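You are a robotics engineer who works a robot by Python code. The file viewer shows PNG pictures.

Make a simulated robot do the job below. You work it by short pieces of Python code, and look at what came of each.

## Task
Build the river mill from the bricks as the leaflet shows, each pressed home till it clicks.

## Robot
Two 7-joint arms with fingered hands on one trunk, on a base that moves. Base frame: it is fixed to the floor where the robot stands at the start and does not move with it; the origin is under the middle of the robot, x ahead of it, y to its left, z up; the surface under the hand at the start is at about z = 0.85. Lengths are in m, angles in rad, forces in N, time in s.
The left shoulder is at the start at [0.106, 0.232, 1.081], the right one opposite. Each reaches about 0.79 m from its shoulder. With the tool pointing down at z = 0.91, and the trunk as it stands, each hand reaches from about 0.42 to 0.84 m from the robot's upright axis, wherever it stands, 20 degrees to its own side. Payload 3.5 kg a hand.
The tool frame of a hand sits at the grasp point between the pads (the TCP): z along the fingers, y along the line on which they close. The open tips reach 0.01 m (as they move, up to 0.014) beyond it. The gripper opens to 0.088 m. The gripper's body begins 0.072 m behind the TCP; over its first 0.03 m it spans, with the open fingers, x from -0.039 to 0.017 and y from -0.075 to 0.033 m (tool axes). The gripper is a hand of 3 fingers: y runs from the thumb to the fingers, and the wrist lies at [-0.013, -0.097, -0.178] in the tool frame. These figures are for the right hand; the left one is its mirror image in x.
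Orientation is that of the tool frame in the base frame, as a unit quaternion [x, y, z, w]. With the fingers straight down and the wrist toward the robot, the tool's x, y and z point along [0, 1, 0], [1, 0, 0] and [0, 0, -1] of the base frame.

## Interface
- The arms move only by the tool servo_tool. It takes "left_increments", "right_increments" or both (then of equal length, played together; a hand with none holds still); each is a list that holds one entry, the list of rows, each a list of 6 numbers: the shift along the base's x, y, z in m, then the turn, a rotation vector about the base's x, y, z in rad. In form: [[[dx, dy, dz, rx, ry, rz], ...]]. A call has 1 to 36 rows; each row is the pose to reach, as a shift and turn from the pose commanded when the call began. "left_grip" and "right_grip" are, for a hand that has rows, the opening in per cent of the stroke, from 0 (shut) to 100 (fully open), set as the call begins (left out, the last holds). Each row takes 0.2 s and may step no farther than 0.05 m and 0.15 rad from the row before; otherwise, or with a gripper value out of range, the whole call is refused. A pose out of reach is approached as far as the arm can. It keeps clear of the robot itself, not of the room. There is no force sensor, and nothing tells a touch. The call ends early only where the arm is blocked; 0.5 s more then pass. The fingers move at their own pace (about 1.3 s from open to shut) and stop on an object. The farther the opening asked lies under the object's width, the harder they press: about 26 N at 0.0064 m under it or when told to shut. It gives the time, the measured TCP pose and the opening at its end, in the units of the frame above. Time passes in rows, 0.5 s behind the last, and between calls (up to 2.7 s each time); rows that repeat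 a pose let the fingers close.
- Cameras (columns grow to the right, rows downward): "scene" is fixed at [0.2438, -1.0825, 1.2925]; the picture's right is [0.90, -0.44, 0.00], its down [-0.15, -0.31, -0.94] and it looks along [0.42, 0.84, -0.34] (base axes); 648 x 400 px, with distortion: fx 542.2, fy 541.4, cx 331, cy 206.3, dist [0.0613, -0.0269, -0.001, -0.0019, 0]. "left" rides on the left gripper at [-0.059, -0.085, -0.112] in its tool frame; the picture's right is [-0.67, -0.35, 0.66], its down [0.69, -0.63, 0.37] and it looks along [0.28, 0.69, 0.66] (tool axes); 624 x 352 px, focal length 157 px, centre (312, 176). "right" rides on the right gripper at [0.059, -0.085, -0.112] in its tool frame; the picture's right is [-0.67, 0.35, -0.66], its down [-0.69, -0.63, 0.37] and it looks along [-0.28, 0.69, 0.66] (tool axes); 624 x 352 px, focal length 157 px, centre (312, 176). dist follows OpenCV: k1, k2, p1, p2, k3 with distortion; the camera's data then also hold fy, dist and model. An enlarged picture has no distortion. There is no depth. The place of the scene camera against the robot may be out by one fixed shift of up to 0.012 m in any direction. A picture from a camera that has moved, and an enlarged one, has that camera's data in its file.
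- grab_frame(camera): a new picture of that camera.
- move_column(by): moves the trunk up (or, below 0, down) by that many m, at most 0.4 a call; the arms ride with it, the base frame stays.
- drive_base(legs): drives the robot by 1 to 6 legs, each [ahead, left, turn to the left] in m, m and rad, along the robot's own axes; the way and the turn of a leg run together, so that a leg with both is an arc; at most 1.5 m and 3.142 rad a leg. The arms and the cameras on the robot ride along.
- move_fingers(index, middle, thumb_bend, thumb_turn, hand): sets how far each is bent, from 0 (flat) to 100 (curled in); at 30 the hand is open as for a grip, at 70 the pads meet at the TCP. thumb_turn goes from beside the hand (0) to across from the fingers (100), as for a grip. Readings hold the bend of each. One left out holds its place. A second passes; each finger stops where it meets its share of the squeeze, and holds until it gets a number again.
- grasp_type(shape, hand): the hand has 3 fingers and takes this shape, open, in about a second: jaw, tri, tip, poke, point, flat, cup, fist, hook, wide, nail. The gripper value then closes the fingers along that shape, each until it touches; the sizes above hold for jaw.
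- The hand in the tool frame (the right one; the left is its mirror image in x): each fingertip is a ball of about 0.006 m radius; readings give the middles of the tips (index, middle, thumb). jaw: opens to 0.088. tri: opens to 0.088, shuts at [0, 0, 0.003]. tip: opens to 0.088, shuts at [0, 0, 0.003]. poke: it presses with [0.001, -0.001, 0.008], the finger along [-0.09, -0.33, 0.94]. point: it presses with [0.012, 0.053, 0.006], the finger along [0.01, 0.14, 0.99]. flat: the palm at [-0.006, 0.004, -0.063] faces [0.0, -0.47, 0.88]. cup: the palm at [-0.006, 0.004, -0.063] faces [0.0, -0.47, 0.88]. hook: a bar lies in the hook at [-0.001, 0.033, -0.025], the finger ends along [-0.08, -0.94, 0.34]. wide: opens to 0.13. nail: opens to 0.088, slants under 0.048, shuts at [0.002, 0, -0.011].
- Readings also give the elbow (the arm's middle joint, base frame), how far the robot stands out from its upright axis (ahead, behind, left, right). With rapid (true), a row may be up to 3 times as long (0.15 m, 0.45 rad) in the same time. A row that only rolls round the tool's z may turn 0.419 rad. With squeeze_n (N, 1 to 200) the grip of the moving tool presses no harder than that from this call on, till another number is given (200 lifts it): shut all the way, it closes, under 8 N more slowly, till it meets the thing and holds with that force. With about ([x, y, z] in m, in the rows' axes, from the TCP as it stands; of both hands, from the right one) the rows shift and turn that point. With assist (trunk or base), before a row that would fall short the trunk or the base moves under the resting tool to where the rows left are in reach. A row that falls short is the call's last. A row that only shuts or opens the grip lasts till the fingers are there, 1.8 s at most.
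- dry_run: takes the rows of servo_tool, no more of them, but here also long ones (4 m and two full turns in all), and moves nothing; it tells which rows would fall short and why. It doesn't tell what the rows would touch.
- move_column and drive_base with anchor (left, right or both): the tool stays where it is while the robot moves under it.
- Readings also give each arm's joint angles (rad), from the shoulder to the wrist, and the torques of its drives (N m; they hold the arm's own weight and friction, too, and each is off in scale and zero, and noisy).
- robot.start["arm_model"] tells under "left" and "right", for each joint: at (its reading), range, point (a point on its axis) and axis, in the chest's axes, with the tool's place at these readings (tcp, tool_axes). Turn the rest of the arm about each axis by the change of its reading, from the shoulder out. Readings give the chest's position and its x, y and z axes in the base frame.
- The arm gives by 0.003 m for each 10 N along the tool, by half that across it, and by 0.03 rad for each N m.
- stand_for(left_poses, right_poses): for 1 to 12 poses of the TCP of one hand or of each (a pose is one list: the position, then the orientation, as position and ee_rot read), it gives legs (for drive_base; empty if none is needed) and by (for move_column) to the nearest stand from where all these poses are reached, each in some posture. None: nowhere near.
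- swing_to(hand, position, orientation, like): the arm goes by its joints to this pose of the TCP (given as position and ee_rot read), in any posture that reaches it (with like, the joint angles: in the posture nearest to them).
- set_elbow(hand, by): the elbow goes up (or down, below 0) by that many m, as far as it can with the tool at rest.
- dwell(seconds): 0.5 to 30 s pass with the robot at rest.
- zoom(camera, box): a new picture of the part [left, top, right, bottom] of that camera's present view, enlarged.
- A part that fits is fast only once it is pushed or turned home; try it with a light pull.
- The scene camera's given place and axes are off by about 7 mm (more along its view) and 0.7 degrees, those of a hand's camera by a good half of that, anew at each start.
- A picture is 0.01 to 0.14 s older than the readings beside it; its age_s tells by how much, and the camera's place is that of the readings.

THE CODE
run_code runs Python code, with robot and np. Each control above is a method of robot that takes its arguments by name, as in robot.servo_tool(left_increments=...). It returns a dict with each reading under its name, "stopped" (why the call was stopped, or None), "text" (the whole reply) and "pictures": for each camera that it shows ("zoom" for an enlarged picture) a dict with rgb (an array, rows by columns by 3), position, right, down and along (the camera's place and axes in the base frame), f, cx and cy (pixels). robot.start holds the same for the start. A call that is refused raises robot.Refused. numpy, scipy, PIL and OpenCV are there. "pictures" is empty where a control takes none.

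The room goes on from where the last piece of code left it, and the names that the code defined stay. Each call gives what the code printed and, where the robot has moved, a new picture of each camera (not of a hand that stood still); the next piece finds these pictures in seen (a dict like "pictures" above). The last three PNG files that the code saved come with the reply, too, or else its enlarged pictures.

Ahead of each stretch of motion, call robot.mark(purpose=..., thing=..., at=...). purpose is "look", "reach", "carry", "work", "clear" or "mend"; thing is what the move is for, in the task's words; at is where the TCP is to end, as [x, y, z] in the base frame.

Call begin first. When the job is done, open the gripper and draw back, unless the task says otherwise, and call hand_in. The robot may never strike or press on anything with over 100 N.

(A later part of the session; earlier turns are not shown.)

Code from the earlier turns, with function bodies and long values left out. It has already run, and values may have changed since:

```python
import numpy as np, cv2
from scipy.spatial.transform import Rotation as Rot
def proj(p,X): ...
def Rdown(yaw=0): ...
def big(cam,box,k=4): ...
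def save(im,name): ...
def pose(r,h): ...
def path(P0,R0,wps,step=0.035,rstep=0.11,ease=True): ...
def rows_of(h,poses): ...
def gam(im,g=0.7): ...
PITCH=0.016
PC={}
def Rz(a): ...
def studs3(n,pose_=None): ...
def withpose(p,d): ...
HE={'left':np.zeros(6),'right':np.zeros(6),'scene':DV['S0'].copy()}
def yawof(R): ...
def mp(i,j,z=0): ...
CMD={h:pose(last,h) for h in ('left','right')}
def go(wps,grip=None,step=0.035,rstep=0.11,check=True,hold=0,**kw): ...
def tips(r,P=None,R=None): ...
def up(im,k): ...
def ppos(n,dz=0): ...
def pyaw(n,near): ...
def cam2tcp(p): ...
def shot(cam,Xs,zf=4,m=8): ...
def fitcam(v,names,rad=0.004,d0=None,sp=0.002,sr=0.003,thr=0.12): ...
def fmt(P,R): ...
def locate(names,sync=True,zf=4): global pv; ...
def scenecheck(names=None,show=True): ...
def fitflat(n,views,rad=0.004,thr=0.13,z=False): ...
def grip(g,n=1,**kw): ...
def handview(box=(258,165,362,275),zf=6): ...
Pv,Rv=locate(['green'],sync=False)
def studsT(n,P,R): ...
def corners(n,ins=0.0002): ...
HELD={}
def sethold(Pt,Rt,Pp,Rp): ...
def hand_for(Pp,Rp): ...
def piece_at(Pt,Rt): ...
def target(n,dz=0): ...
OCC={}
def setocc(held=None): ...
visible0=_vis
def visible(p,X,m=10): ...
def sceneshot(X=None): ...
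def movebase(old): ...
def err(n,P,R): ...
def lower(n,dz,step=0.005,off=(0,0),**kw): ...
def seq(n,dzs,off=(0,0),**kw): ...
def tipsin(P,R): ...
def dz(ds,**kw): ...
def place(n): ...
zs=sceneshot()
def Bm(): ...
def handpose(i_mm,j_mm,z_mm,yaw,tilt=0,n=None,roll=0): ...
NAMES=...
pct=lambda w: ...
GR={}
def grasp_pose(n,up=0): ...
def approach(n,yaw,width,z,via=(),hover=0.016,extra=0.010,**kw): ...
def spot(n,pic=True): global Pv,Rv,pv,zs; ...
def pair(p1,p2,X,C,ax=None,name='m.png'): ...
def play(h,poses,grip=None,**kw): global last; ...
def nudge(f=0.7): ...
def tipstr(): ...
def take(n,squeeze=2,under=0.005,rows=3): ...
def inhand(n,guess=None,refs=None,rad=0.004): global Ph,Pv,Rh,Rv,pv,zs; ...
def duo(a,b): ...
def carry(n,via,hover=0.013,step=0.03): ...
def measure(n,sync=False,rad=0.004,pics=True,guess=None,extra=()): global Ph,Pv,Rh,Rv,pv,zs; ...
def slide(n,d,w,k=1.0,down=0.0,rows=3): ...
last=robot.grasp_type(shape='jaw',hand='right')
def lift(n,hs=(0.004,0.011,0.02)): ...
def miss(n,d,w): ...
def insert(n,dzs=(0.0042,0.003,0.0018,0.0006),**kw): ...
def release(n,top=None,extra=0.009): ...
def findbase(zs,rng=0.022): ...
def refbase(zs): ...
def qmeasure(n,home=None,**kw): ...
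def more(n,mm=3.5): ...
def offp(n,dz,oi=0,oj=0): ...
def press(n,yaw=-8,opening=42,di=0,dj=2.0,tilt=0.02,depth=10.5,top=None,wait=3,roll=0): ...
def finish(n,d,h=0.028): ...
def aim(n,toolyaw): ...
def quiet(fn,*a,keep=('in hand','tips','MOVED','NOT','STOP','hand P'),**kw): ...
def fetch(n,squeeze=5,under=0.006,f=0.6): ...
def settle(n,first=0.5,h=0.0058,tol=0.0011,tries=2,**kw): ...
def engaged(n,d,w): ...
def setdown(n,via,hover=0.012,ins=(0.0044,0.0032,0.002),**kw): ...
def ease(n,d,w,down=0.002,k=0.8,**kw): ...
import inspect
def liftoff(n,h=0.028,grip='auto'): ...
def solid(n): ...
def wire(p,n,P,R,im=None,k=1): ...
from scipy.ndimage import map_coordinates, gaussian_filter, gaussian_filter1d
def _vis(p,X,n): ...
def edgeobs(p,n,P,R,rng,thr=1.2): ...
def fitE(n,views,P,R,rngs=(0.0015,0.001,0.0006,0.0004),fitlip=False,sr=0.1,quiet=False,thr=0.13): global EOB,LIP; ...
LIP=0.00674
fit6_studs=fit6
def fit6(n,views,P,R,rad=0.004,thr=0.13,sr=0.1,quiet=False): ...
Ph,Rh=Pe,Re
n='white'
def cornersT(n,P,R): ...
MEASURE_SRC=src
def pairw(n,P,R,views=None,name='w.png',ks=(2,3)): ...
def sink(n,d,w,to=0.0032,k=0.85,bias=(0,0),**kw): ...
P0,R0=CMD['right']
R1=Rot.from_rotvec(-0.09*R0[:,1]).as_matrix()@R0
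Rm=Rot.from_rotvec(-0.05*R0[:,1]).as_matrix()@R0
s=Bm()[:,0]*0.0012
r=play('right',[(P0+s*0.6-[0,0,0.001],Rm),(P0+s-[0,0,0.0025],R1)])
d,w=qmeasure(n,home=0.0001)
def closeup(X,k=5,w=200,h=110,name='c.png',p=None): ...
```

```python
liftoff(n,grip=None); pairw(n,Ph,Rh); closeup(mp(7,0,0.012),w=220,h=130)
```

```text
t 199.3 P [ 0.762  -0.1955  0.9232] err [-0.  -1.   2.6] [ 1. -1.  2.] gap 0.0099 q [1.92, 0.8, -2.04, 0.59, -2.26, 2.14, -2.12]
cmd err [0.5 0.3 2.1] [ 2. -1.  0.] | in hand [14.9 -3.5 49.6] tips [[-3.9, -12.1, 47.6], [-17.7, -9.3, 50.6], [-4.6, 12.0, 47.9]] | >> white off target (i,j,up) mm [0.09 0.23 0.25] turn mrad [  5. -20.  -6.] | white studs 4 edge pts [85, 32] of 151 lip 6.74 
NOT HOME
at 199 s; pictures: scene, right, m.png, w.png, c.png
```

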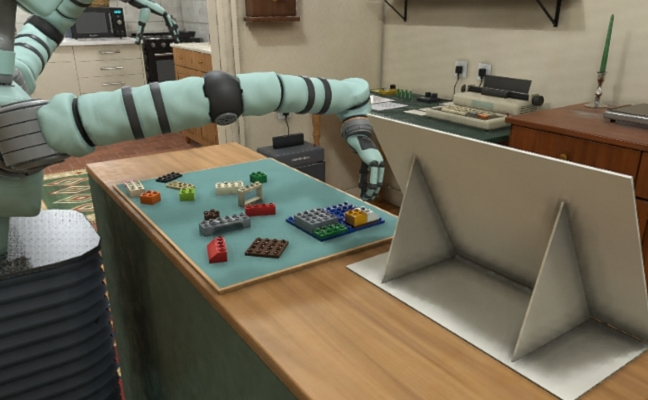

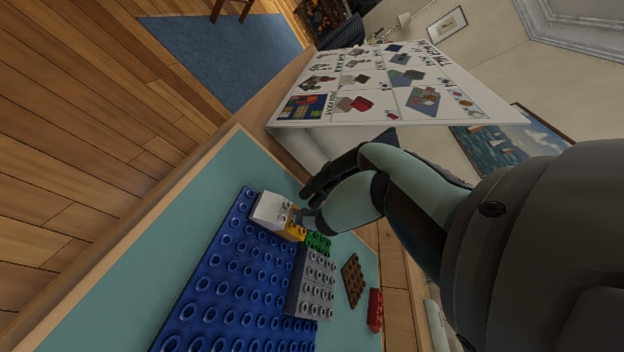

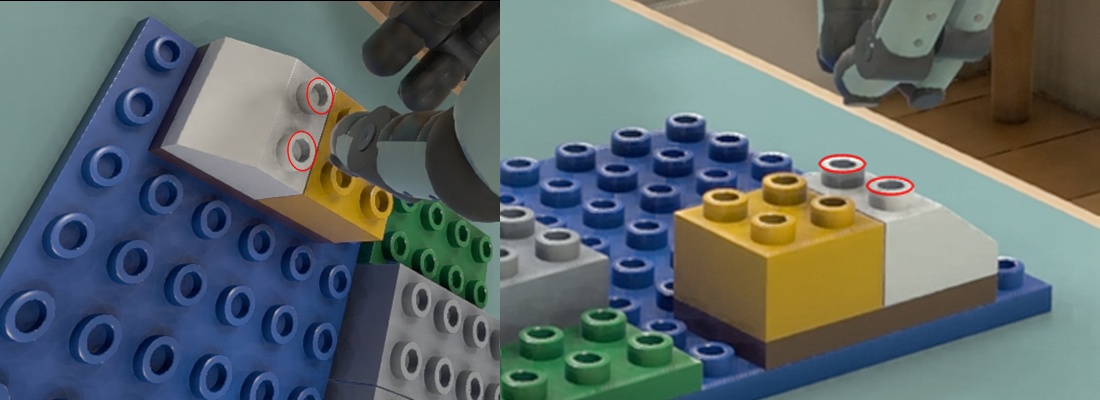

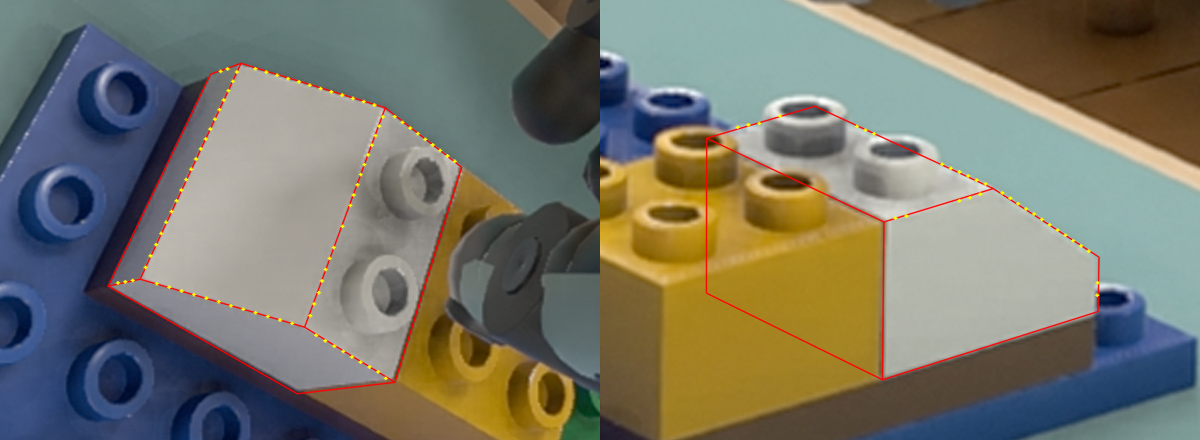

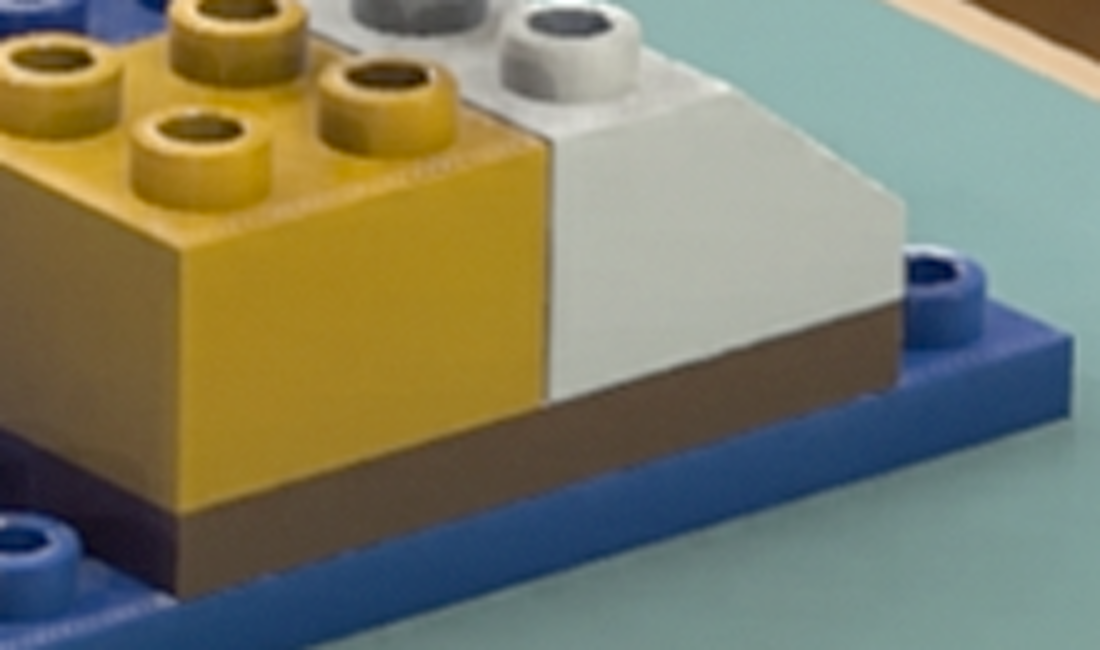

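```python
def edgeprof(p,A,B,dirn,W=0.0012,m=24,sig=0.8):
    """offset (mm, along dirn) of the strongest edge near the line A-B"""
    g=[gaussian_filter(p['rgb'][...,c].astype(np.float32),sig) for c in range(3)]
    o=np.arange(-W,W+1e-9,0.00004); out=[]
    for t in np.linspace(0,1,m):
        G=0
        for dt in (-0.0004,0,0.0004):
            X=A+t*(B-A)+dt*(B-A)/np.linalg.norm(B-A); uv=proj(p,X+np.outer(o,dirn))
            I=np.stack([map_coordinates(c,[uv[:,1],uv[:,0]],order=3,prefilter=False) for c in g],-1); G=G+np.linalg.norm(np.gradient(I,axis=0),axis=1)
        wt=np.clip(G-0.6*G.max(),0,None); out.append((wt*o).sum()/wt.sum()*1000)
    return np.array(out)
Z=np.array([0,0,1.])
zs=sceneshot(mp(7,0,0.012))
for nm,z in (('bottom',0.0064),('top',0.0256)):
    y=edgeprof(zs,mp(5.15,0.015,z),mp(6.85,0.015,z),Z,m=8); w_=edgeprof(zs,mp(7.15,0.015,z),mp(8.85 if nm=='bottom' else 7.85,0.015,z),Z,m=8)
    print(nm,'yellow',y.round(2),'white',w_.round(2))
print('brown bottom',edgeprof(zs,mp(5.15,0.015,0),mp(8.85,0.015,0),Z,m=12).round(2))
for k in ('yellow','white'):
    setocc(); OCC.pop('white'); P_,R_=target(k); P_,R_,_=fit6_studs(k,[pv,zs],P_,R_,rad=0.001,sr=0.001); err(k,P_,R_)
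```

```text
bottom yellow [0.04 0.02 0.05 0.04 0.05 0.08 0.05 0.02] white [0.09 0.15 0.13 0.09 0.16 0.14 0.2  0.19]
top yellow [ 0.01  0.86 -0.28  0.09  0.21  1.08 -0.13  0.7 ] white [ 0.02 -0.04 -0.09 -0.43 -0.38 -0.36 -0.09  0.75]
brown bottom [0.   0.14 0.01 0.07 0.01 0.09 0.12 0.03 0.04 0.13 0.12 0.08]
yellow studs [1, 4] drop 0 rms 0.29 P [ 737.1 -199.1  870.9] yaw -170.01 up [-0. -0.] sd [0.1 0.1 0.  1.  1.  5.2]
>> yellow off target (i,j,up) mm [-0.17  0.02  0.01] turn mrad [ 0. -0.  1.]
white studs [2, 2] drop 0 rms 0.33 P [ 768.7 -193.4  871. ] yaw 99.9 up [-0.  1.] sd [0.1 0.1 0.1 1.  1.  6.4]
>> white off target (i,j,up) mm [-0.06  0.17  0.06] turn mrad [-1.  0. -1.]
at 199 s; pictures: 1299_zoom.png
```

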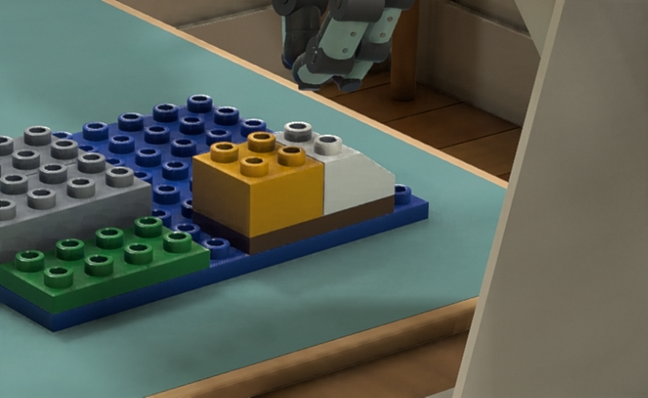

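```python
v=shot('right',np.vstack([studs3('base')[:80],cornersT('white',*target('white')),cornersT('yellow',*target('yellow'))])[-30:],6); 
v=withpose(v,HE['right'])
for k in ('position','right','down','along'): v[k]=pv[k]
print('far side yellow',edgeprof(v,mp(5.15,1.985,0.0064),mp(6.85,1.985,0.0064),Z,m=8).round(2),'white',edgeprof(v,mp(7.15,1.985,0.0064),mp(8.85,1.985,0.0064),Z,m=8).round(2))
print('front white',edgeprof(v,mp(8.985,0.15,0.0064),mp(8.985,1.85,0.0064),Z,m=8).round(2))
closeup(mp(7.5,1.6,0.012),k=2.5,w=440,h=320,p=v)
```

```text
far side yellow [0.35 0.17 0.29 0.27 0.29 0.29 0.28 0.21] white [-0.06 -0.02 -0.03  0.01  0.01  0.02  0.03  0.05]
front white [0.42 0.43 0.39 0.32 0.34 0.31 0.25 0.24]
at 199 s; pictures: c.png
```

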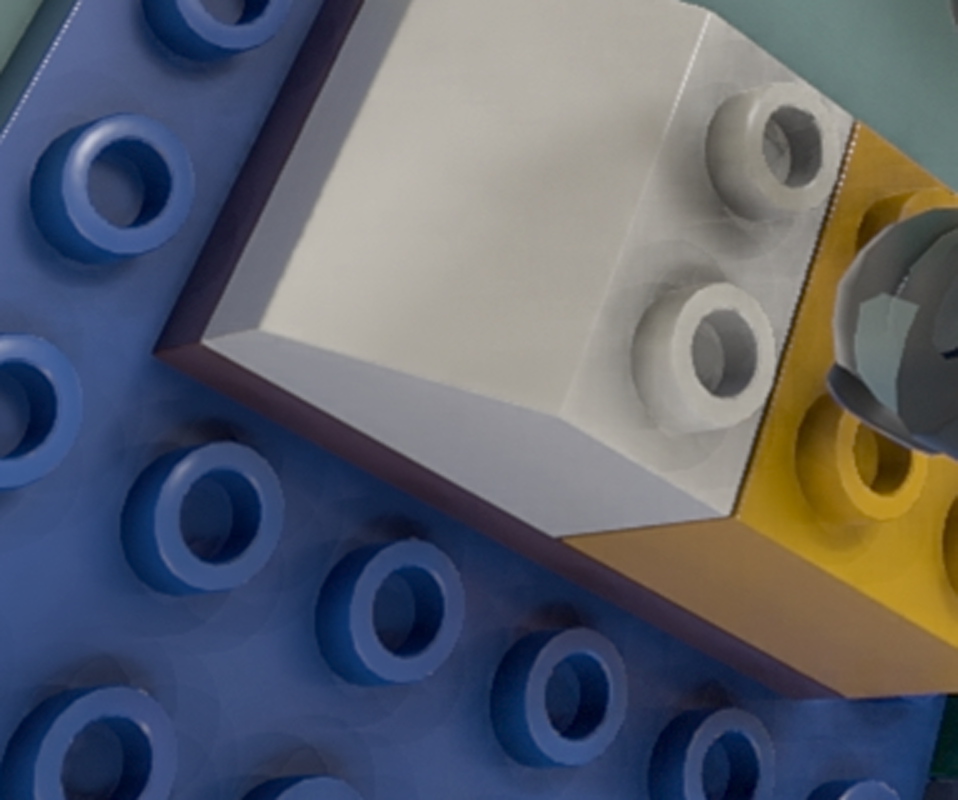

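```python
place('white')
GAP=0.00025
def solid(n):
    pc=PC[n]; a=pc['nx']*PITCH/2-GAP; b=pc['ny']*PITCH/2-GAP; h=pc['h']
    prof=[(-b,0),(b,0),(b,h),(RIDGE,h),(-b,LIP)] if pc['kind']=='slope' else [(-b,0),(b,0),(b,h),(-b,h)]
    m=len(prof); V=np.array([(s*a,y,z) for s in (-1,1) for y,z in prof]); N=[]
    for k in range(m):
        (y0,z0),(y1,z1)=prof[k],prof[(k+1)%m]; v=np.array([0,z1-z0,y0-y1]); N.append(v/np.linalg.norm(v))
    E=[]
    for k in range(m):
        E.append((V[k],V[(k+1)%m],N[k],np.array([-1.,0,0]))); E.append((V[m+k],V[m+(k+1)%m],N[k],np.array([1.,0,0]))); E.append((V[k],V[m+k],N[k],N[k-1]))
    return E
RIDGE=0.0; setocc()
for GAP in (0.0002,0.0003):
  for LIP in (0.0068,0.0072):
    P_,R_,k=fitE('white',[pv,zs],*target('white'),rngs=(0.0008,0.0005,0.0004,0.0004),fitlip=True); err('white',P_,R_)
print(PC['pink'],GR['brownP'])
GR['pink']=dict(yaw=-8,width=0.032,z=-0.0046,extra=0.010,dx=0.0)
P0,R0=CMD['right']
ps=path(P0,R0,[(np.array([0.66,-0.08,0.96]),Rdown(np.radians(-70))),grasp_pose('pink',0.06),grasp_pose('pink',0)],0.05,0.14)
print(len(ps),robot.dry_run(right_increments=[rows_of('right',ps)])['text'])
```

```text
white studs 4 edge pts [97, 30] of 154 lip 6.54  P  [ 768.9 -193.5  871.2]
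>> white off target (i,j,up) mm [0.19 0.12 0.26] turn mrad [ -2. -26.  -2.]
white studs 4 edge pts [98, 30] of 156 lip 6.54  P  [ 768.9 -193.5  871.2]
>> white off target (i,j,up) mm [0.19 0.12 0.25] turn mrad [ -2. -26.  -2.]
white studs 4 edge pts [99, 31] of 155 lip 6.41  P  [ 769.  -193.5  871.2]
>> white off target (i,j,up) mm [0.24 0.05 0.24] turn mrad [ -6. -29.   1.]
white studs 4 edge pts [100, 31] of 156 lip 6.41  P  [ 769.  -193.5  871.2]
>> white off target (i,j,up) mm [0.25 0.05 0.24] turn mrad [ -6. -29.   1.]
{'nx': 2, 'ny': 2, 'h': 0.0064, 'kind': 'box', 'studs': array([[-0.008, -0.008],
       [-0.008,  0.008],
       [ 0.008, -0.008],
       [ 0.008,  0.008]]), 'pose': array([ 0.37368188,  0.28360251,  0.85813149, -1.70646926])} {'yaw': -75, 'width': 0.032, 'z': -0.0046, 'extra': 0.01, 'dx': -0.001, 'dy': 0.0005}
17 every row is in reach
right fingertips at the last pose, as now bent (base frame): [[0.385, 0.286, 0.851], [0.384, 0.272, 0.851], [0.362, 0.284, 0.851]]
at 199 s; pictures: scene
```

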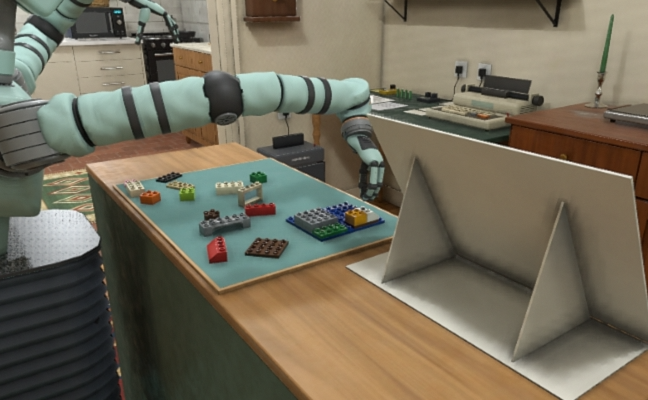

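```python
def _vis(p,X,n):
    keep=OCC.pop(n,None); ok=visible(p,X+[0,0,0.0026],6)&visible0(p,X,6)
    if keep is not None: OCC[n]=keep
    return ok
GAP=0.0002; LIP=0.0068
for RIDGE in (0.0,0.0002):
    P_,R_,k=fitE('white',[pv,zs],*target('white'),rngs=(0.0008,0.0005,0.0004,0.0004),fitlip=True); err('white',P_,R_)
RIDGE=0.0
pairw('white',P_,R_)
```

```text
white studs 4 edge pts [139, 63] of 248 lip 7.0  P  [ 768.8 -193.6  871. ]
>> white off target (i,j,up) mm [0.01 0.02 0.05] turn mrad [-6. -4. -1.]
white studs 4 edge pts [152, 62] of 248 lip 6.95  P  [ 768.8 -193.6  871. ]
>> white off target (i,j,up) mm [0.04 0.02 0.09] turn mrad [-5. -7. -1.]
at 199 s; pictures: w.png
```

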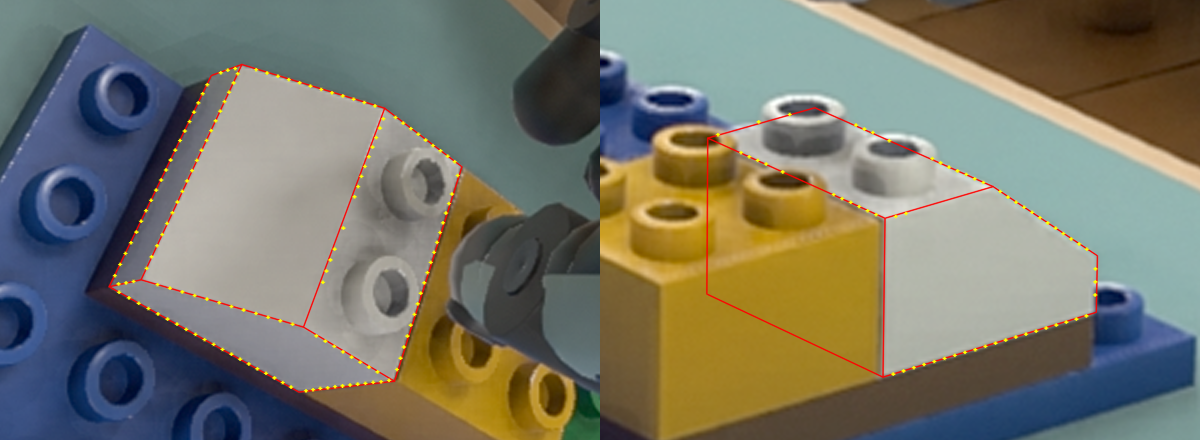

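```python
LIP=0.0070; n='pink'
robot.mark(purpose='reach',thing=NAMES[n],at=grasp_pose(n)[0].tolist())
last=robot.grasp_type(shape='nail',hand='right')
r=approach(n,-8,0.032,-0.0046,via=[(np.array([0.70,-0.13,0.95]),-80),(np.array([0.45,0.21,0.94]),-22)],extra=0.010,dx=0.001,dy=0.0005)
if r and not r.get('bad'): spot(n)
```

```text
t 205.5 P [0.3734 0.2834 0.8707] err [-0.9 -1.1  1.2] [2. 4. 4.] gap 0.0423 q [2.24, 0.14, -1.57, 2.0, -2.42, 2.03, -1.24]
right fit {'blackP': 8, 'creamA': 3, 'orange': 4, 'pink': 4} drop 0 rms 0.2 d [ 0.8  0.8  0.2 -0.8 -0.3  1.5]
pink studs [4, 2] drop 0 rms 0.41 pose [373.6 283.6 858.1] -97.77
hand P [373.3 283.6 870. ] yaw -7.57 tilt mrad [1.  2.4] | cmd err [-1.  -0.9  0.5] [1. 2. 4.]
tips vs piece (tool x,y,-up) [[1.1, 25.3, -22.2], [-8.3, -3.4, -52.0], [-0.7, -27.4, -23.4]]
at 206 s; pictures: scene, right, m.png
```

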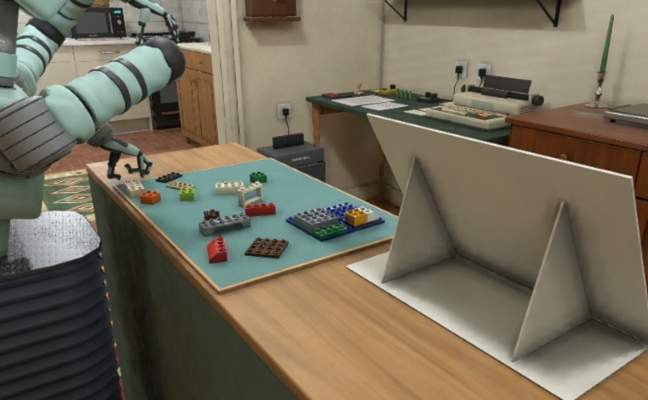

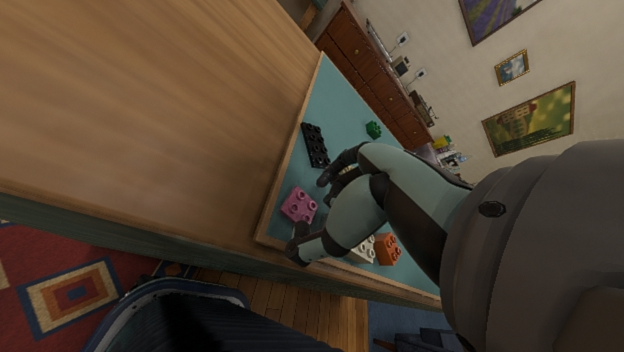

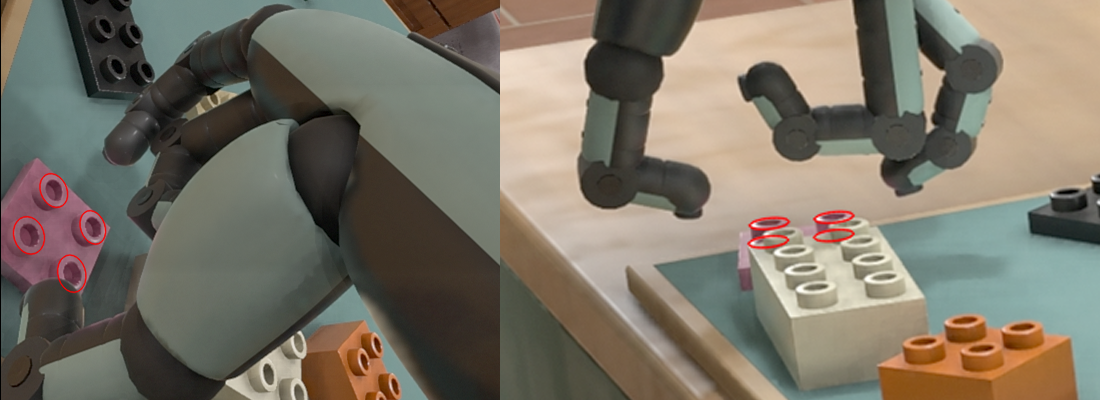

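```python
def backp(p,uv,z):
    d=np.array(p['along'])+np.array(p['right'])*(uv[0]-p['cx'])/p['f']+np.array(p['down'])*(uv[1]-p['cy'])/p.get('fy',p['f']); o=np.array(p['position']); return o+d*(z-o[2])/d[2]
def ortho(p,x0,x1,y0,y1,z,res=0.0002):
    xs=np.arange(x1,x0,-res); ys=np.arange(y1,y0,-res); X=np.stack(np.meshgrid(xs,ys,indexing='ij'),-1).reshape(-1,2)
    uv=proj(p,np.c_[X,np.full(len(X),z)]).astype(np.float32).reshape(len(xs),len(ys),2)
    return cv2.remap(gam(p['rgb']),uv[...,0],uv[...,1],cv2.INTER_LINEAR)
v=withpose(big('right',[230,150,400,300],3),HE['right'])
for k in ('position','right','down','along'): v[k]=pv[k]
a=ortho(v,0.30,0.42,0.20,0.36,0.8581)
for x in np.arange(0.31,0.42,0.01): r_=int((0.42-x)/0.0002); cv2.line(a,(0,r_),(12,r_),(255,0,0),1); cv2.putText(a,'%.2f'%x,(14,r_+4),0,0.4,(255,0,0))
save(a,'o.png'); closeup(np.array([0.345,0.283,0.875]),k=3,w=330,h=220)
```

```text
at 206 s; pictures: o.png, c.png
```

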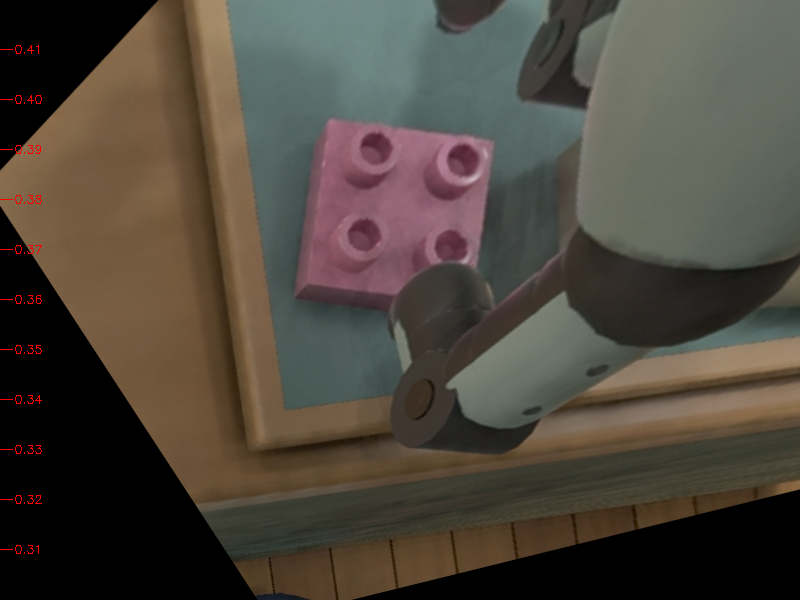

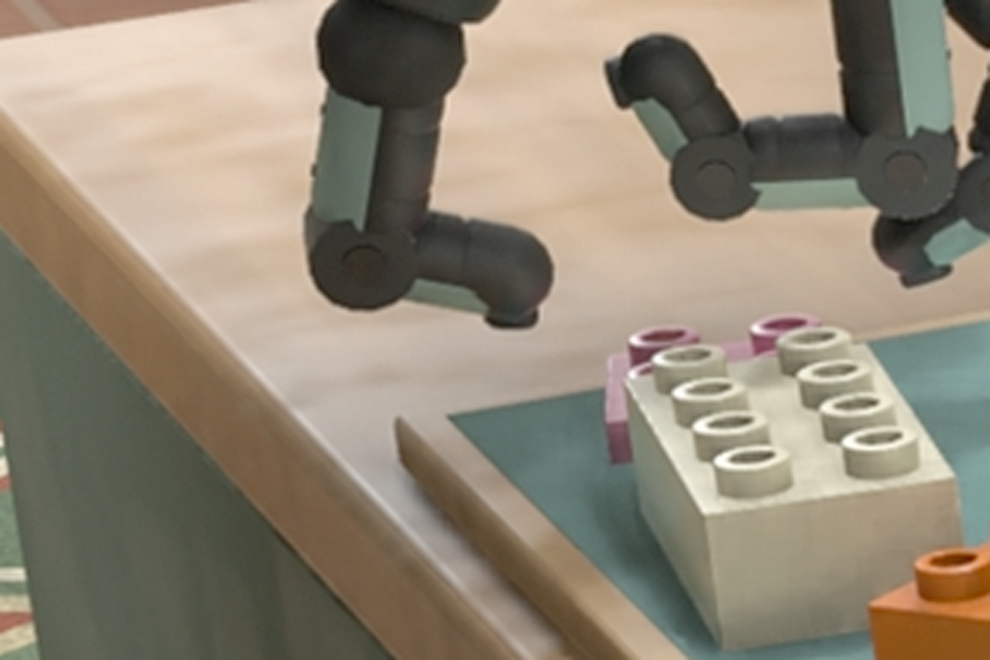

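```python
nudge(0.6); r=take(n,squeeze=4,under=0.0075)
if r:
    Pt,Rt=pose(last,'right'); sethold(Pt,Rt,ppos(n),Rz(PC[n]['pose'][3])); aim(n,0)
    quiet(lift,n,(0.006,0.014,0.022),keep=('in hand','NOT',n+' studs'))
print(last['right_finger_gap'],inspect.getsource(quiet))
```

```text
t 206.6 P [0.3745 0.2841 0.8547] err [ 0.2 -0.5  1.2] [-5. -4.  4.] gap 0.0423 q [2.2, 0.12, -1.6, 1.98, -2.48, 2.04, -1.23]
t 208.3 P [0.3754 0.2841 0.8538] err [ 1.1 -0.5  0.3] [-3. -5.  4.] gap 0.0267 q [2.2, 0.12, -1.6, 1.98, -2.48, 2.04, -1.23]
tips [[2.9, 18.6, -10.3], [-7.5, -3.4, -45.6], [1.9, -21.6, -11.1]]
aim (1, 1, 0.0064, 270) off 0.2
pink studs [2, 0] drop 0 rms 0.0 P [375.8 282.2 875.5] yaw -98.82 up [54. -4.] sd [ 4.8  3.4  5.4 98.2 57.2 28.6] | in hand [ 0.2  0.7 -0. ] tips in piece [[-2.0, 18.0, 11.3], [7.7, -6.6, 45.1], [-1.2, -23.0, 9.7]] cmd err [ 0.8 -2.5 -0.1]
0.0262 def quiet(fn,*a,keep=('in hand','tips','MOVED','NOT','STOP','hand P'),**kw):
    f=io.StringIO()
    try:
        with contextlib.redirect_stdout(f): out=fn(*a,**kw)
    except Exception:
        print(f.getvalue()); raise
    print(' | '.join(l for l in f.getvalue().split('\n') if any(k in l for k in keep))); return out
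at 209 s; pictures: scene, right, m.png
```

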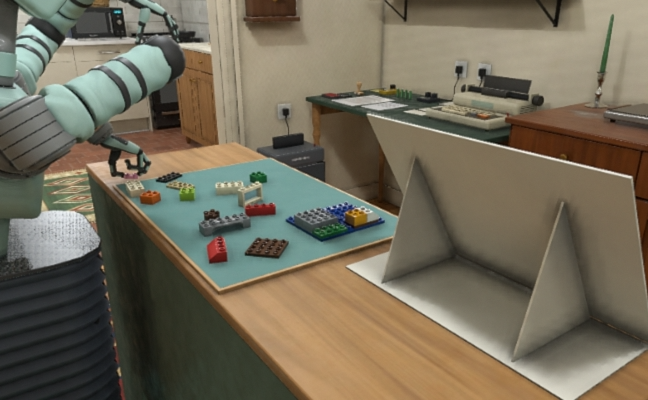

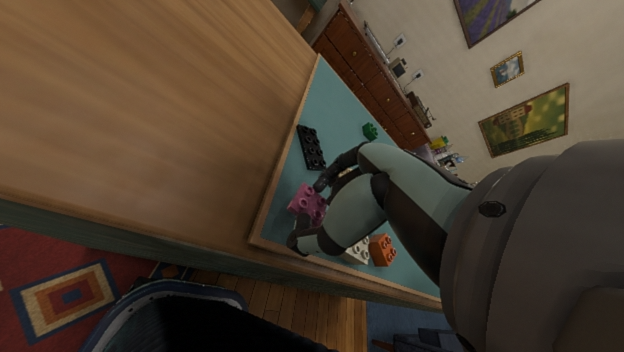

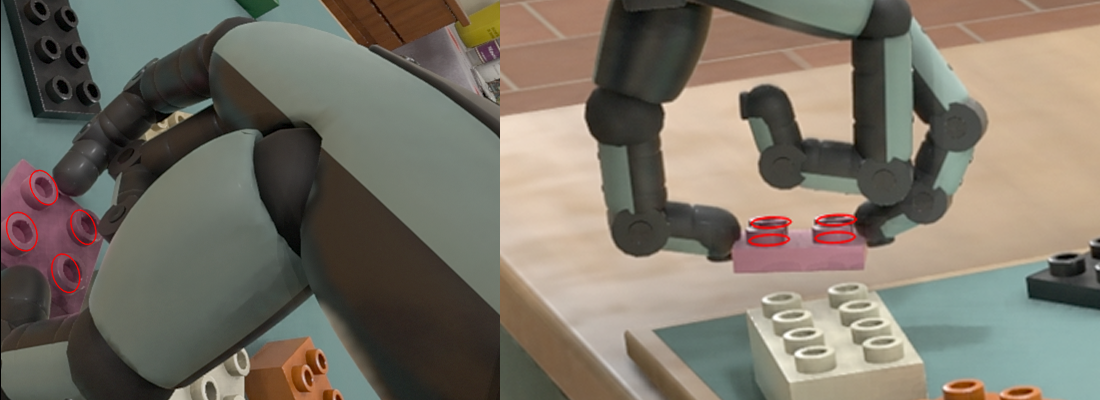

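```python
setocc(); OCC.pop(n)
v=shot('right',np.vstack([cornersT(n,Ph,Rh)+[0,0,0.004],cornersT(n,Ph,Rh)-[0,0,0.004]]),4,m=14)
for k in ('position','right','down','along'): v[k]=pv[k]
best=None
for roll in (-0.3,-0.15,0,0.15):
    R_=Rot.from_rotvec(roll*Rv[:,1]).as_matrix()@Rz(np.radians(-97.8)); P_=np.array([0.3755,0.2822,0.8765])
    P_,R_,k=fitE(n,[v,zs],P_,R_,rngs=(0.003,0.002,0.0015,0.001,0.0006,0.0004),sr=0.3); print(roll,k,len(EOB),(R_[:2,2]*1000).round())
    if best is None or len(EOB)>best[0]: best=(len(EOB),P_,R_,EOB)
_,Ph,Rh,EOB=best; pairw(n,Ph,Rh,(v,zs))
```

```text
pink studs 4 edge pts [80, 56] of 198 lip 7.0  P  [375.  281.2 877.5]
-0.3 13 136 [ 91. 136.]
pink studs 4 edge pts [81, 56] of 199 lip 7.0  P  [375.  281.2 877.5]
-0.15 13 137 [ 90. 136.]
pink studs 0 edge pts [42, 35] of 148 lip 7.0  P  [375.6 281.4 875.5]
0 5 77 [-15. -51.]
pink studs 0 edge pts [46, 59] of 163 lip 7.0  P  [375.  282.2 875.6]
0.15 7 105 [  36. -144.]
at 209 s; pictures: w.png
```

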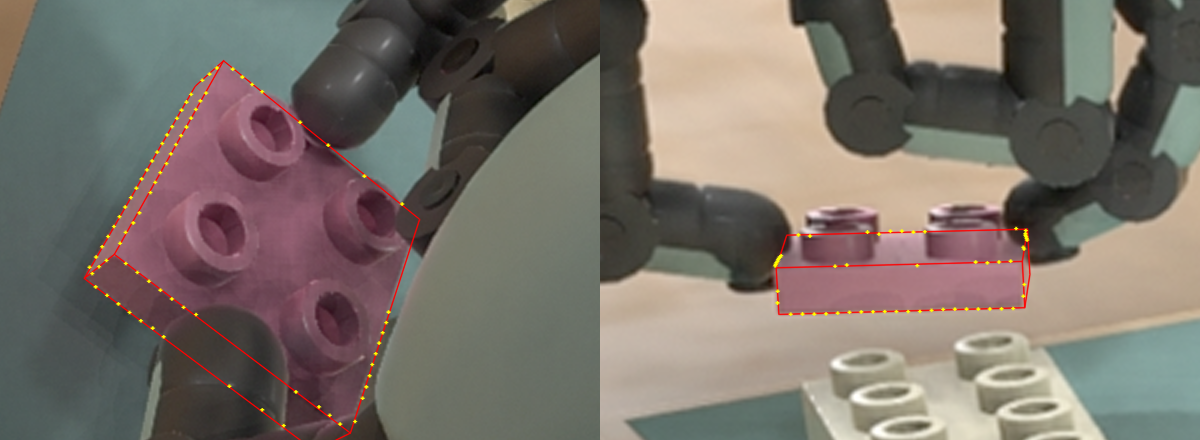

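```python
def fit6(n,views,P,R,rad=0.004,thr=0.13,sr=0.1,quiet=False):
    global EOB
    pc=PC[n]
    if pc['kind']=='slope':
        if pc['nx']>2: P,R,k=fit6_studs(n,views,P,R,rad=rad,thr=thr,sr=0.01,quiet=True)
        return fitE(n,views,P,R,rngs=(0.002,0.0015,0.001,0.0006,0.0004),quiet=quiet)
    P1,R1,k=fit6_studs(n,views,P,R,rad=rad,thr=thr,sr=sr,quiet=quiet)
    if n not in EDGY: return P1,R1,k
    best=None; y=Rv[:,1]
    for P_,R_ in [(P1,R1)]+([(P,Rot.from_rotvec(a*y).as_matrix()@R) for a in (0,-0.12,0.12)] if k<6 else []):
        P_,R_,k2=fitE(n,views,P_,R_,rngs=(0.002,0.0015,0.001,0.0006,0.0004) if k<6 else (0.0006,0.0004),sr=0.3,quiet=True)
        sc=len(EOB)+15*k2
        if best is None or sc>best[0]: best=(sc,P_,R_,EOB,k2)
    _,P_,R_,EOB,k2=best
    if not quiet: print(n,'studs+edges',k2-len(EOB)//15,len(EOB),'moved',round(np.linalg.norm(P_-P1)*1000,2),' P ')
    return P_,R_,k2
EDGY={'pink'}
MEASURE_SRC=MEASURE_SRC.replace("if PC[n]['kind']=='slope' else","if PC[n]['kind']=='slope' or n in EDGY else"); exec(MEASURE_SRC)
sethold(Pv,Rv,Ph,Rh)
Hf=offp(n,0.011,0,-0.005); print(Hf)
r=go([(np.array([0.39,0.26,0.91]),-7),(np.array([0.55,-0.04,0.925]),3),offp(n,0.034,0,-0.006),Hf],step=0.035,rstep=0.09)
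if r and not r.get('bad'): d,w=qmeasure(n)
```

```text
(array([ 0.65917779, -0.21666585,  0.88004815]), array([[-0.19070547,  0.9804564 ,  0.04833911],
       [ 0.97075953,  0.18104771,  0.15763142],
       [ 0.14579905,  0.07698682, -0.98631418]]))
NOT MOVED: right hand would fall short: row 21 (row 21: joint 7 at its end (1 is at the shoulder); short by 0.003 m and 0.0 rad; another posture of the arm reaches the last pose; with assist the robot looks for a place from which the rows are in reach)
right fingertips at the last pose, as now bent (base frame): [[0.678, -0.215, 0.892], [0.656, -0.233, 0.924], [0.639, -0.222, 0.889]]
at 209 s; pictures: scene
```

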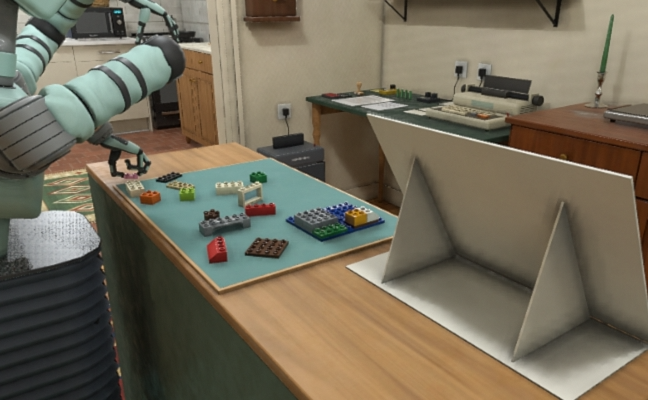

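```python
print([(j['at'],j['range']) for j in robot.start['arm_model']['right']['joints']] if 'joints' in robot.start['arm_model']['right'] else robot.start['arm_model']['right'])
def tryp(wps,step=0.04,rstep=0.11):
    P0,R0=CMD['right']; w=[(np.array(p,float),Rdown(np.radians(y)) if np.isscalar(y) else y) for p,y in wps]; ps=path(P0,R0,w,step,rstep)
    sub=ps if len(ps)<=36 else [ps[i] for i in np.linspace(0,len(ps)-1,36).round().astype(int)]
    return robot.dry_run(right_increments=[rows_of('right',sub)])['text'].split('\n')[0][:150]
Pt,Rt=target(n); y0=PC['base']['pose'][3]
for roll in (0.146,0.07,0,-0.07):
  for pitch in (0.077,0):
    for dy in (0,0.05):
        R=Rdown(y0+dy); R=Rot.from_rotvec(pitch*R[:,0]*1+roll*R[:,1]*1).as_matrix()@R
        print(roll,pitch,dy,R[2].round(3),tryp([(np.array([0.39,0.26,0.91]),-7),(np.array([0.55,-0.04,0.925]),3),(Pt+[0,-0.006,0.034],R),(Pt+[0,0,0.0],R)]))
```

```text
{'at': [2.26666, 1.23622, -1.4289, 1.81026, -2.10557, 1.71618, -2.57454], 'range': [[-1.15192, 2.96706], [-0.40143, 2.56563], [-2.56563, 2.56563], [0.03491, 2.51327], [-2.86234, 2.86234], [-2.86234, 2.86234], [-3.00197, 3.00197]], 'point': [[0.0393, -0.1692, 0.0012], [0.0545, -0.2269, 0.0326], [0.0955, -0.2861, 0.0871], [0.2064, -0.4027, 0.2263], [0.2592, -0.3356, 0.27], [0.3368, -0.1647, 0.3207], [0.3795, -0.165, 0.2861]], 'axis': [[-0.0009, -0.9543, 0.2988], [0.6411, -0.2299, -0.7322], [0.4543, -0.6553, 0.6035], [-0.7221, 0.1259, 0.6802], [0.3991, 0.879, 0.261], [0.0973, 0.7268, -0.68], [0.777, -0.0048, -0.6295]], 'slides': [False, False, False, False, False, False, False], 'tcp': [0.4738, -0.1531, 0.1715], 'tool_axes': [[0.0021, 1.0, -0.0051], [0.9704, -0.0008, 0.2417], [0.2417, -0.0054, -0.9703]]}
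0.146 0.077 0 [ 0.145 -0.077 -0.986] right hand would fall short: row 9, 17, 18, 19 (row 9: joint 3, 4 at its end (1 is at the shoulder); short by 0.02 m and 0.017 rad; another posture of
0.146 0.077 0.05 [ 0.145 -0.077 -0.986] right hand would fall short: row 9, 17, 18, 19 (row 9: joint 3, 4 at its end (1 is at the shoulder); short by 0.02 m and 0.017 rad; another posture of
0.146 0 0 [ 0.145  0.    -0.989] right hand would fall short: row 9, 18 (row 9: joint 3, 4 at its end (1 is at the shoulder); short by 0.02 m and 0.017 rad; another posture of the arm
0.146 0 0.05 [ 0.145  0.    -0.989] right hand would fall short: row 9, 17, 18, 19 (row 9: joint 3, 4 at its end (1 is at the shoulder); short by 0.02 m and 0.017 rad; another posture of
0.07 0.077 0 [ 0.07  -0.077 -0.995] right hand would fall short: row 9 (row 9: joint 3, 4 at its end (1 is at the shoulder); short by 0.02 m and 0.017 rad; another posture of the arm rea
0.07 0.077 0.05 [ 0.07  -0.077 -0.995] right hand would fall short: row 9, 17, 18 (row 9: joint 3, 4 at its end (1 is at the shoulder); short by 0.02 m and 0.017 rad; another posture of the
0.07 0 0 [ 0.07   0.    -0.998] right hand would fall short: row 9 (row 9: joint 3, 4 at its end (1 is at the shoulder); short by 0.02 m and 0.017 rad; another posture of the arm rea
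0.07 0 0.05 [ 0.07  -0.    -0.998] right hand would fall short: row 9, 18 (row 9: joint 3, 4 at its end (1 is at the shoulder); short by 0.02 m and 0.017 rad; another posture of the arm
0 0.077 0 [ 0.    -0.077 -0.997] right hand would fall short: row 9 (row 9: joint 3, 4 at its end (1 is at the shoulder); short by 0.02 m and 0.017 rad; another posture of the arm rea
0 0.077 0.05 [ 0.    -0.077 -0.997] right hand would fall short: row 9, 18 (row 9: joint 3, 4 at its end (1 is at the shoulder); short by 0.02 m and 0.017 rad; another posture of the arm
0 0 0 [ 0.  0. -1.] right hand would fall short: row 9 (row 9: joint 3, 4 at its end (1 is at the shoulder); short by 0.02 m and 0.017 rad; another posture of the arm rea
0 0 0.05 [ 0.  0. -1.] right hand would fall short: row 9 (row 9: joint 3, 4 at its end (1 is at the shoulder); short by 0.02 m and 0.017 rad; another posture of the arm rea
-0.07 0.077 0 [-0.07  -0.077 -0.995] right hand would fall short: row 9 (row 9: joint 3, 4 at its end (1 is at the shoulder); short by 0.02 m and 0.017 rad; another posture of the arm rea
-0.07 0.077 0.05 [-0.07  -0.077 -0.995] right hand would fall short: row 9 (row 9: joint 3, 4 at its end (1 is at the shoulder); short by 0.02 m and 0.017 rad; another posture of the arm rea
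-0.07 0 0 [-0.07  -0.    -0.998] right hand would fall short: row 9 (row 9: joint 3, 4 at its end (1 is at the shoulder); short by 0.02 m and 0.017 rad; another posture of the arm rea
-0.07 0 0.05 [-0.07   0.    -0.998] right hand would fall short: row 9 (row 9: joint 3, 4 at its end (1 is at the shoulder); short by 0.02 m and 0.017 rad; another posture of the arm rea
at 209 s; pictures: scene
```

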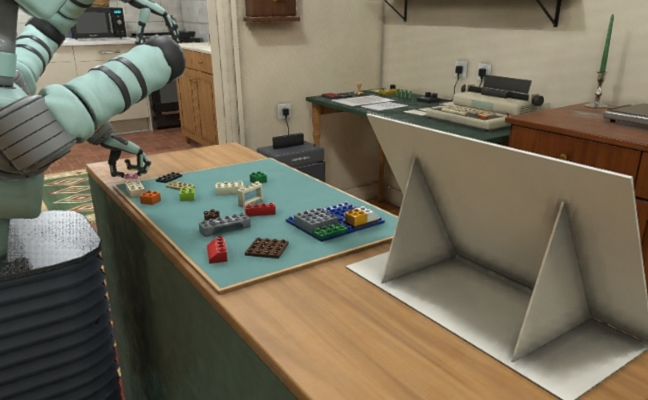

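```python
def unroll(keep=0.05):
    """pretend that the held plate swivels about the pinch line until at most 'keep' rad of roll is left"""
    u=HELD['R'][:,2]; a=np.arctan2(u[0],-u[2]); b=a-np.clip(a,-keep,keep)
    Q=Rot.from_rotvec([0,b,0]).as_matrix(); c=np.array([0.002,0,HELD['p'][2]-0.003]); HELD['p']=c+Q@(HELD['p']-c); HELD['R']=Q@HELD['R']; print('roll',round(a,3),'->',np.round(HELD['R'][:,2],3))
unroll(0.06)
wp=[(np.array([0.40,0.26,0.91]),-9),(np.array([0.53,0.10,0.93]),-12),(np.array([0.62,-0.09,0.925]),-5),offp(n,0.034,0,-0.006),offp(n,0.011,0,-0.005)]
print(tryp(wp+[offp(n,0.0)]))
r=go(wp,step=0.035,rstep=0.09)
if r and not r.get('bad'): d,w=qmeasure(n)
```

```text
roll 0.147 -> [ 0.06   0.077 -0.995]
every row is in reach
t 214.6 P [ 0.6627 -0.2182  0.8803] err [ 3.4 -1.1  0.1] [-1. -5.  2.] gap 0.0239 q [1.74, 1.83, -1.79, 1.86, -1.82, 0.58, -2.79]
BASE search 0.133 [-0.3  0.4 -0. ] | BASE MOVED [ 0.1 -0.3 -0.   0.6] | cmd err [ 3.6 -2.  -0. ] [-1. -4. -2.] | pink NOT FOUND 0 | in hand [-1.2 -2.1 -3.2] tips [[19.7, 3.3, 8.7], [-3.5, -8.6, 35.5], [-16.7, 1.4, 6.3]] | >> pink off target (i,j,up) mm [ 1.01 -8.39 12.18] turn mrad [-113.   13.    1.] | pink studs+edges 1 85 moved 2.64
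at 215 s; pictures: scene, right, m.png
```

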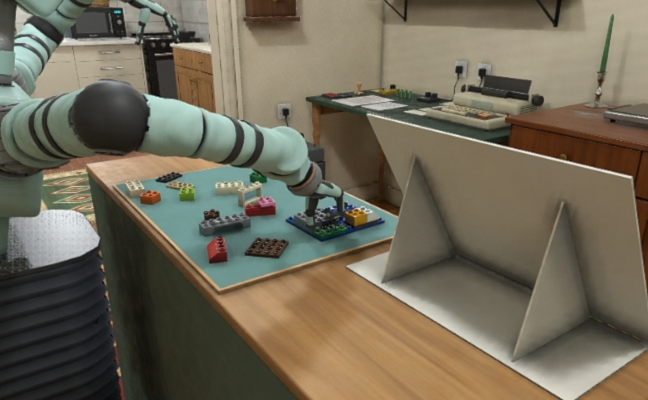

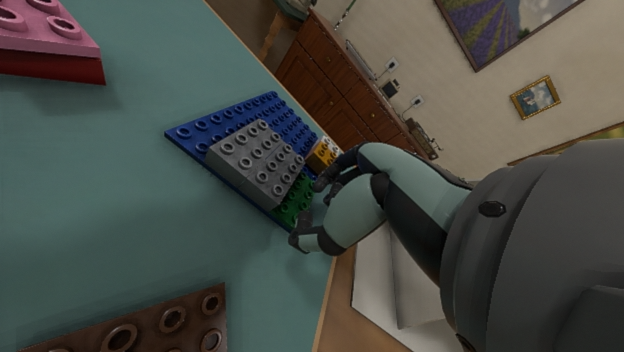

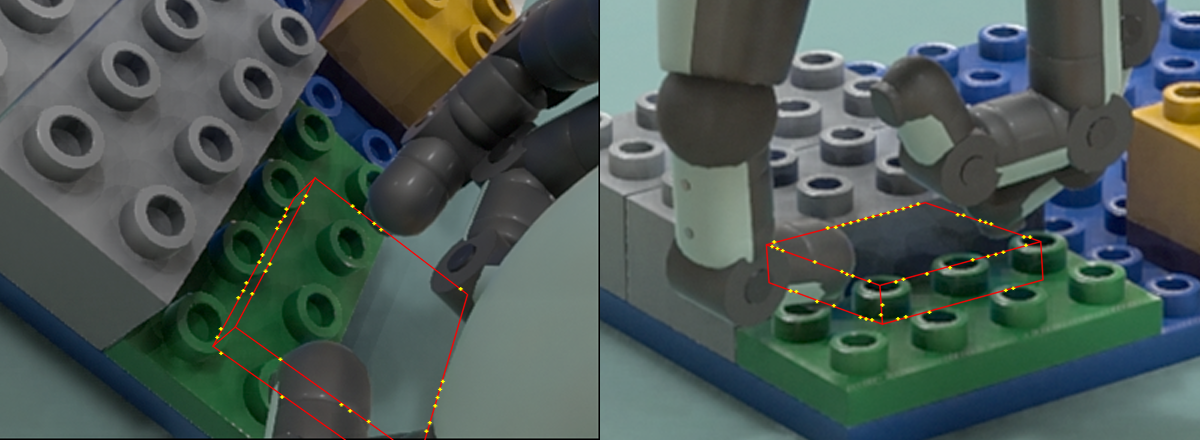

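```python
closeup(ppos('redA',0.015),k=3,w=380,h=260)
v=withpose(big('right',[0,0,140,110],4),HE['right']); save(gam(v['rgb']),'h.png'); print(PC['redA']['pose'],PC['window']['pose'])
```

```text
[ 0.59209225 -0.03707104  0.85813149  2.89605477] [ 0.59447577  0.03287655  0.85813149 -2.63972515]
at 215 s; pictures: c.png, h.png
```

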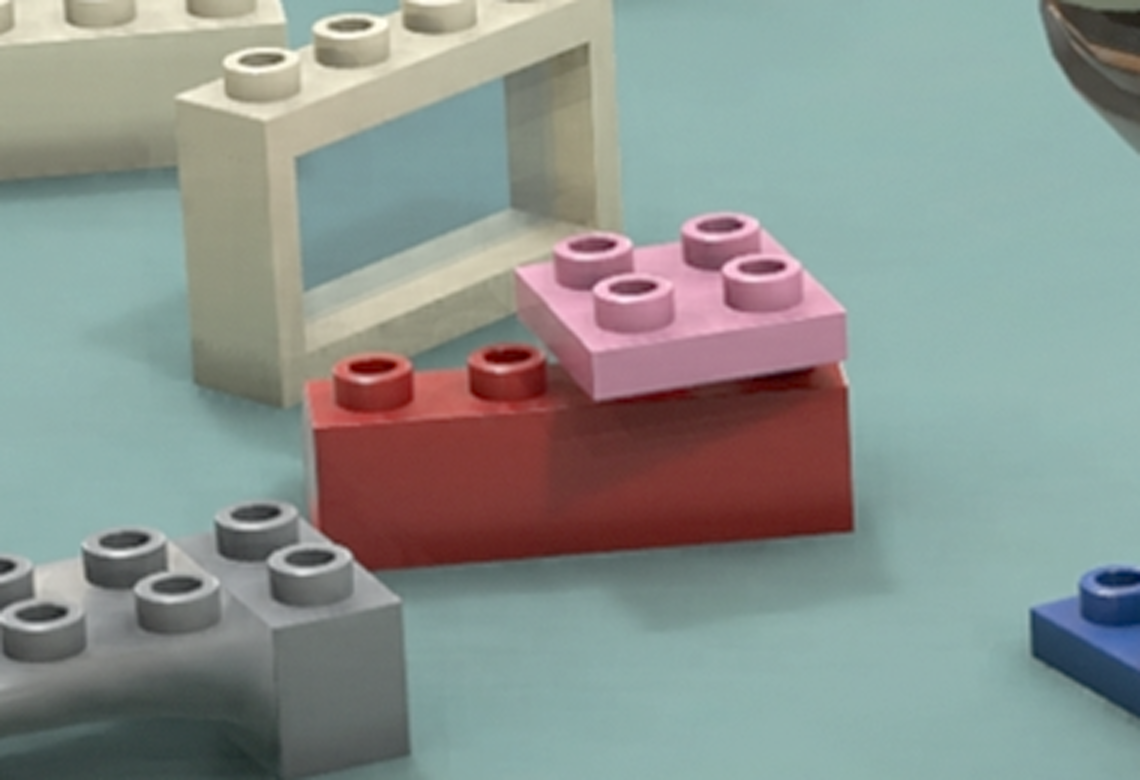

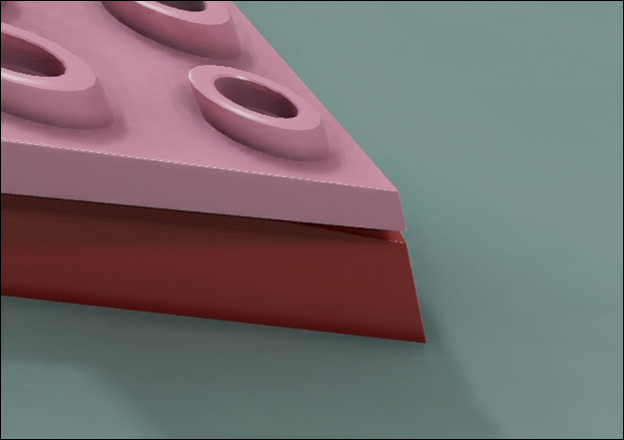

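```python
zs=sceneshot(ppos('redA',0.015)); setocc(); OCC.pop('pink'); OCC.pop('redA')
p=zs; c=proj(p,ppos('redA',0.015))[0].astype(int); off=np.array([max(0,c[0]-190),max(0,c[1]-130)])
pts=np.array([[593,246],[720,226],[762,268],[633,287]])/3+off
X=np.array([backp(p,u,0.8581+0.0235+0.0064+0.004) for u in pts]); print(X.round(4),np.linalg.norm(X-np.roll(X,1,0),axis=1))
Pp=X.mean(0)-[0,0,0.0104]; e_=(X[1]-X[0]+X[2]-X[3]); yw=np.arctan2(e_[1],e_[0])
Pp,Rp,k=fit6_studs('pink',[zs],Pp,Rz(yw),rad=0.002,sr=0.02)
Pp,Rp,k=fitE('pink',[zs],Pp,Rp,rngs=(0.001,0.0006,0.0004),sr=0.05); print(Pp,np.degrees(np.arctan2(Rp[1,0],Rp[0,0])),Rp[:,2])
OCC['pink']=(Pp,Rp); old=PC['redA']['pose'].copy(); fitflat('redA',[zs],rad=0.003); print(PC['redA']['pose']-old)
save(np.hstack([wire(zs,'redA',ppos('redA'),Rz(PC['redA']['pose'][3]),wire(zs,'pink',Pp,Rp))]),'w.png')
```

```text
[[ 0.595  -0.0392  0.892 ]
 [ 0.6111 -0.0394  0.892 ]
 [ 0.6104 -0.0556  0.892 ]
 [ 0.5945 -0.0549  0.892 ]] [0.01566929 0.01604059 0.01619148 0.01595716]
pink studs [4] drop 0 rms 0.01 P [603.4 -45.  881. ] yaw -2.22 up [-8.  1.] sd [1.7 4.8 1.8 5.9 6.  5.5]
pink studs 4 edge pts [105] of 127 lip 7.0  P  [605.7 -38.4 878.3]
[ 0.60574997 -0.03840406  0.87832228] -2.060429486905396 [-0.01920883 -0.00859576  0.99977854]
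redA studs [2] drop 0 rms 0.05 pose [592.1 -36.7 858.1] 166.31
[-1.78487134e-05  3.99548161e-04 -1.43642542e-10  6.55057431e-03]
at 215 s; pictures: w.png
```

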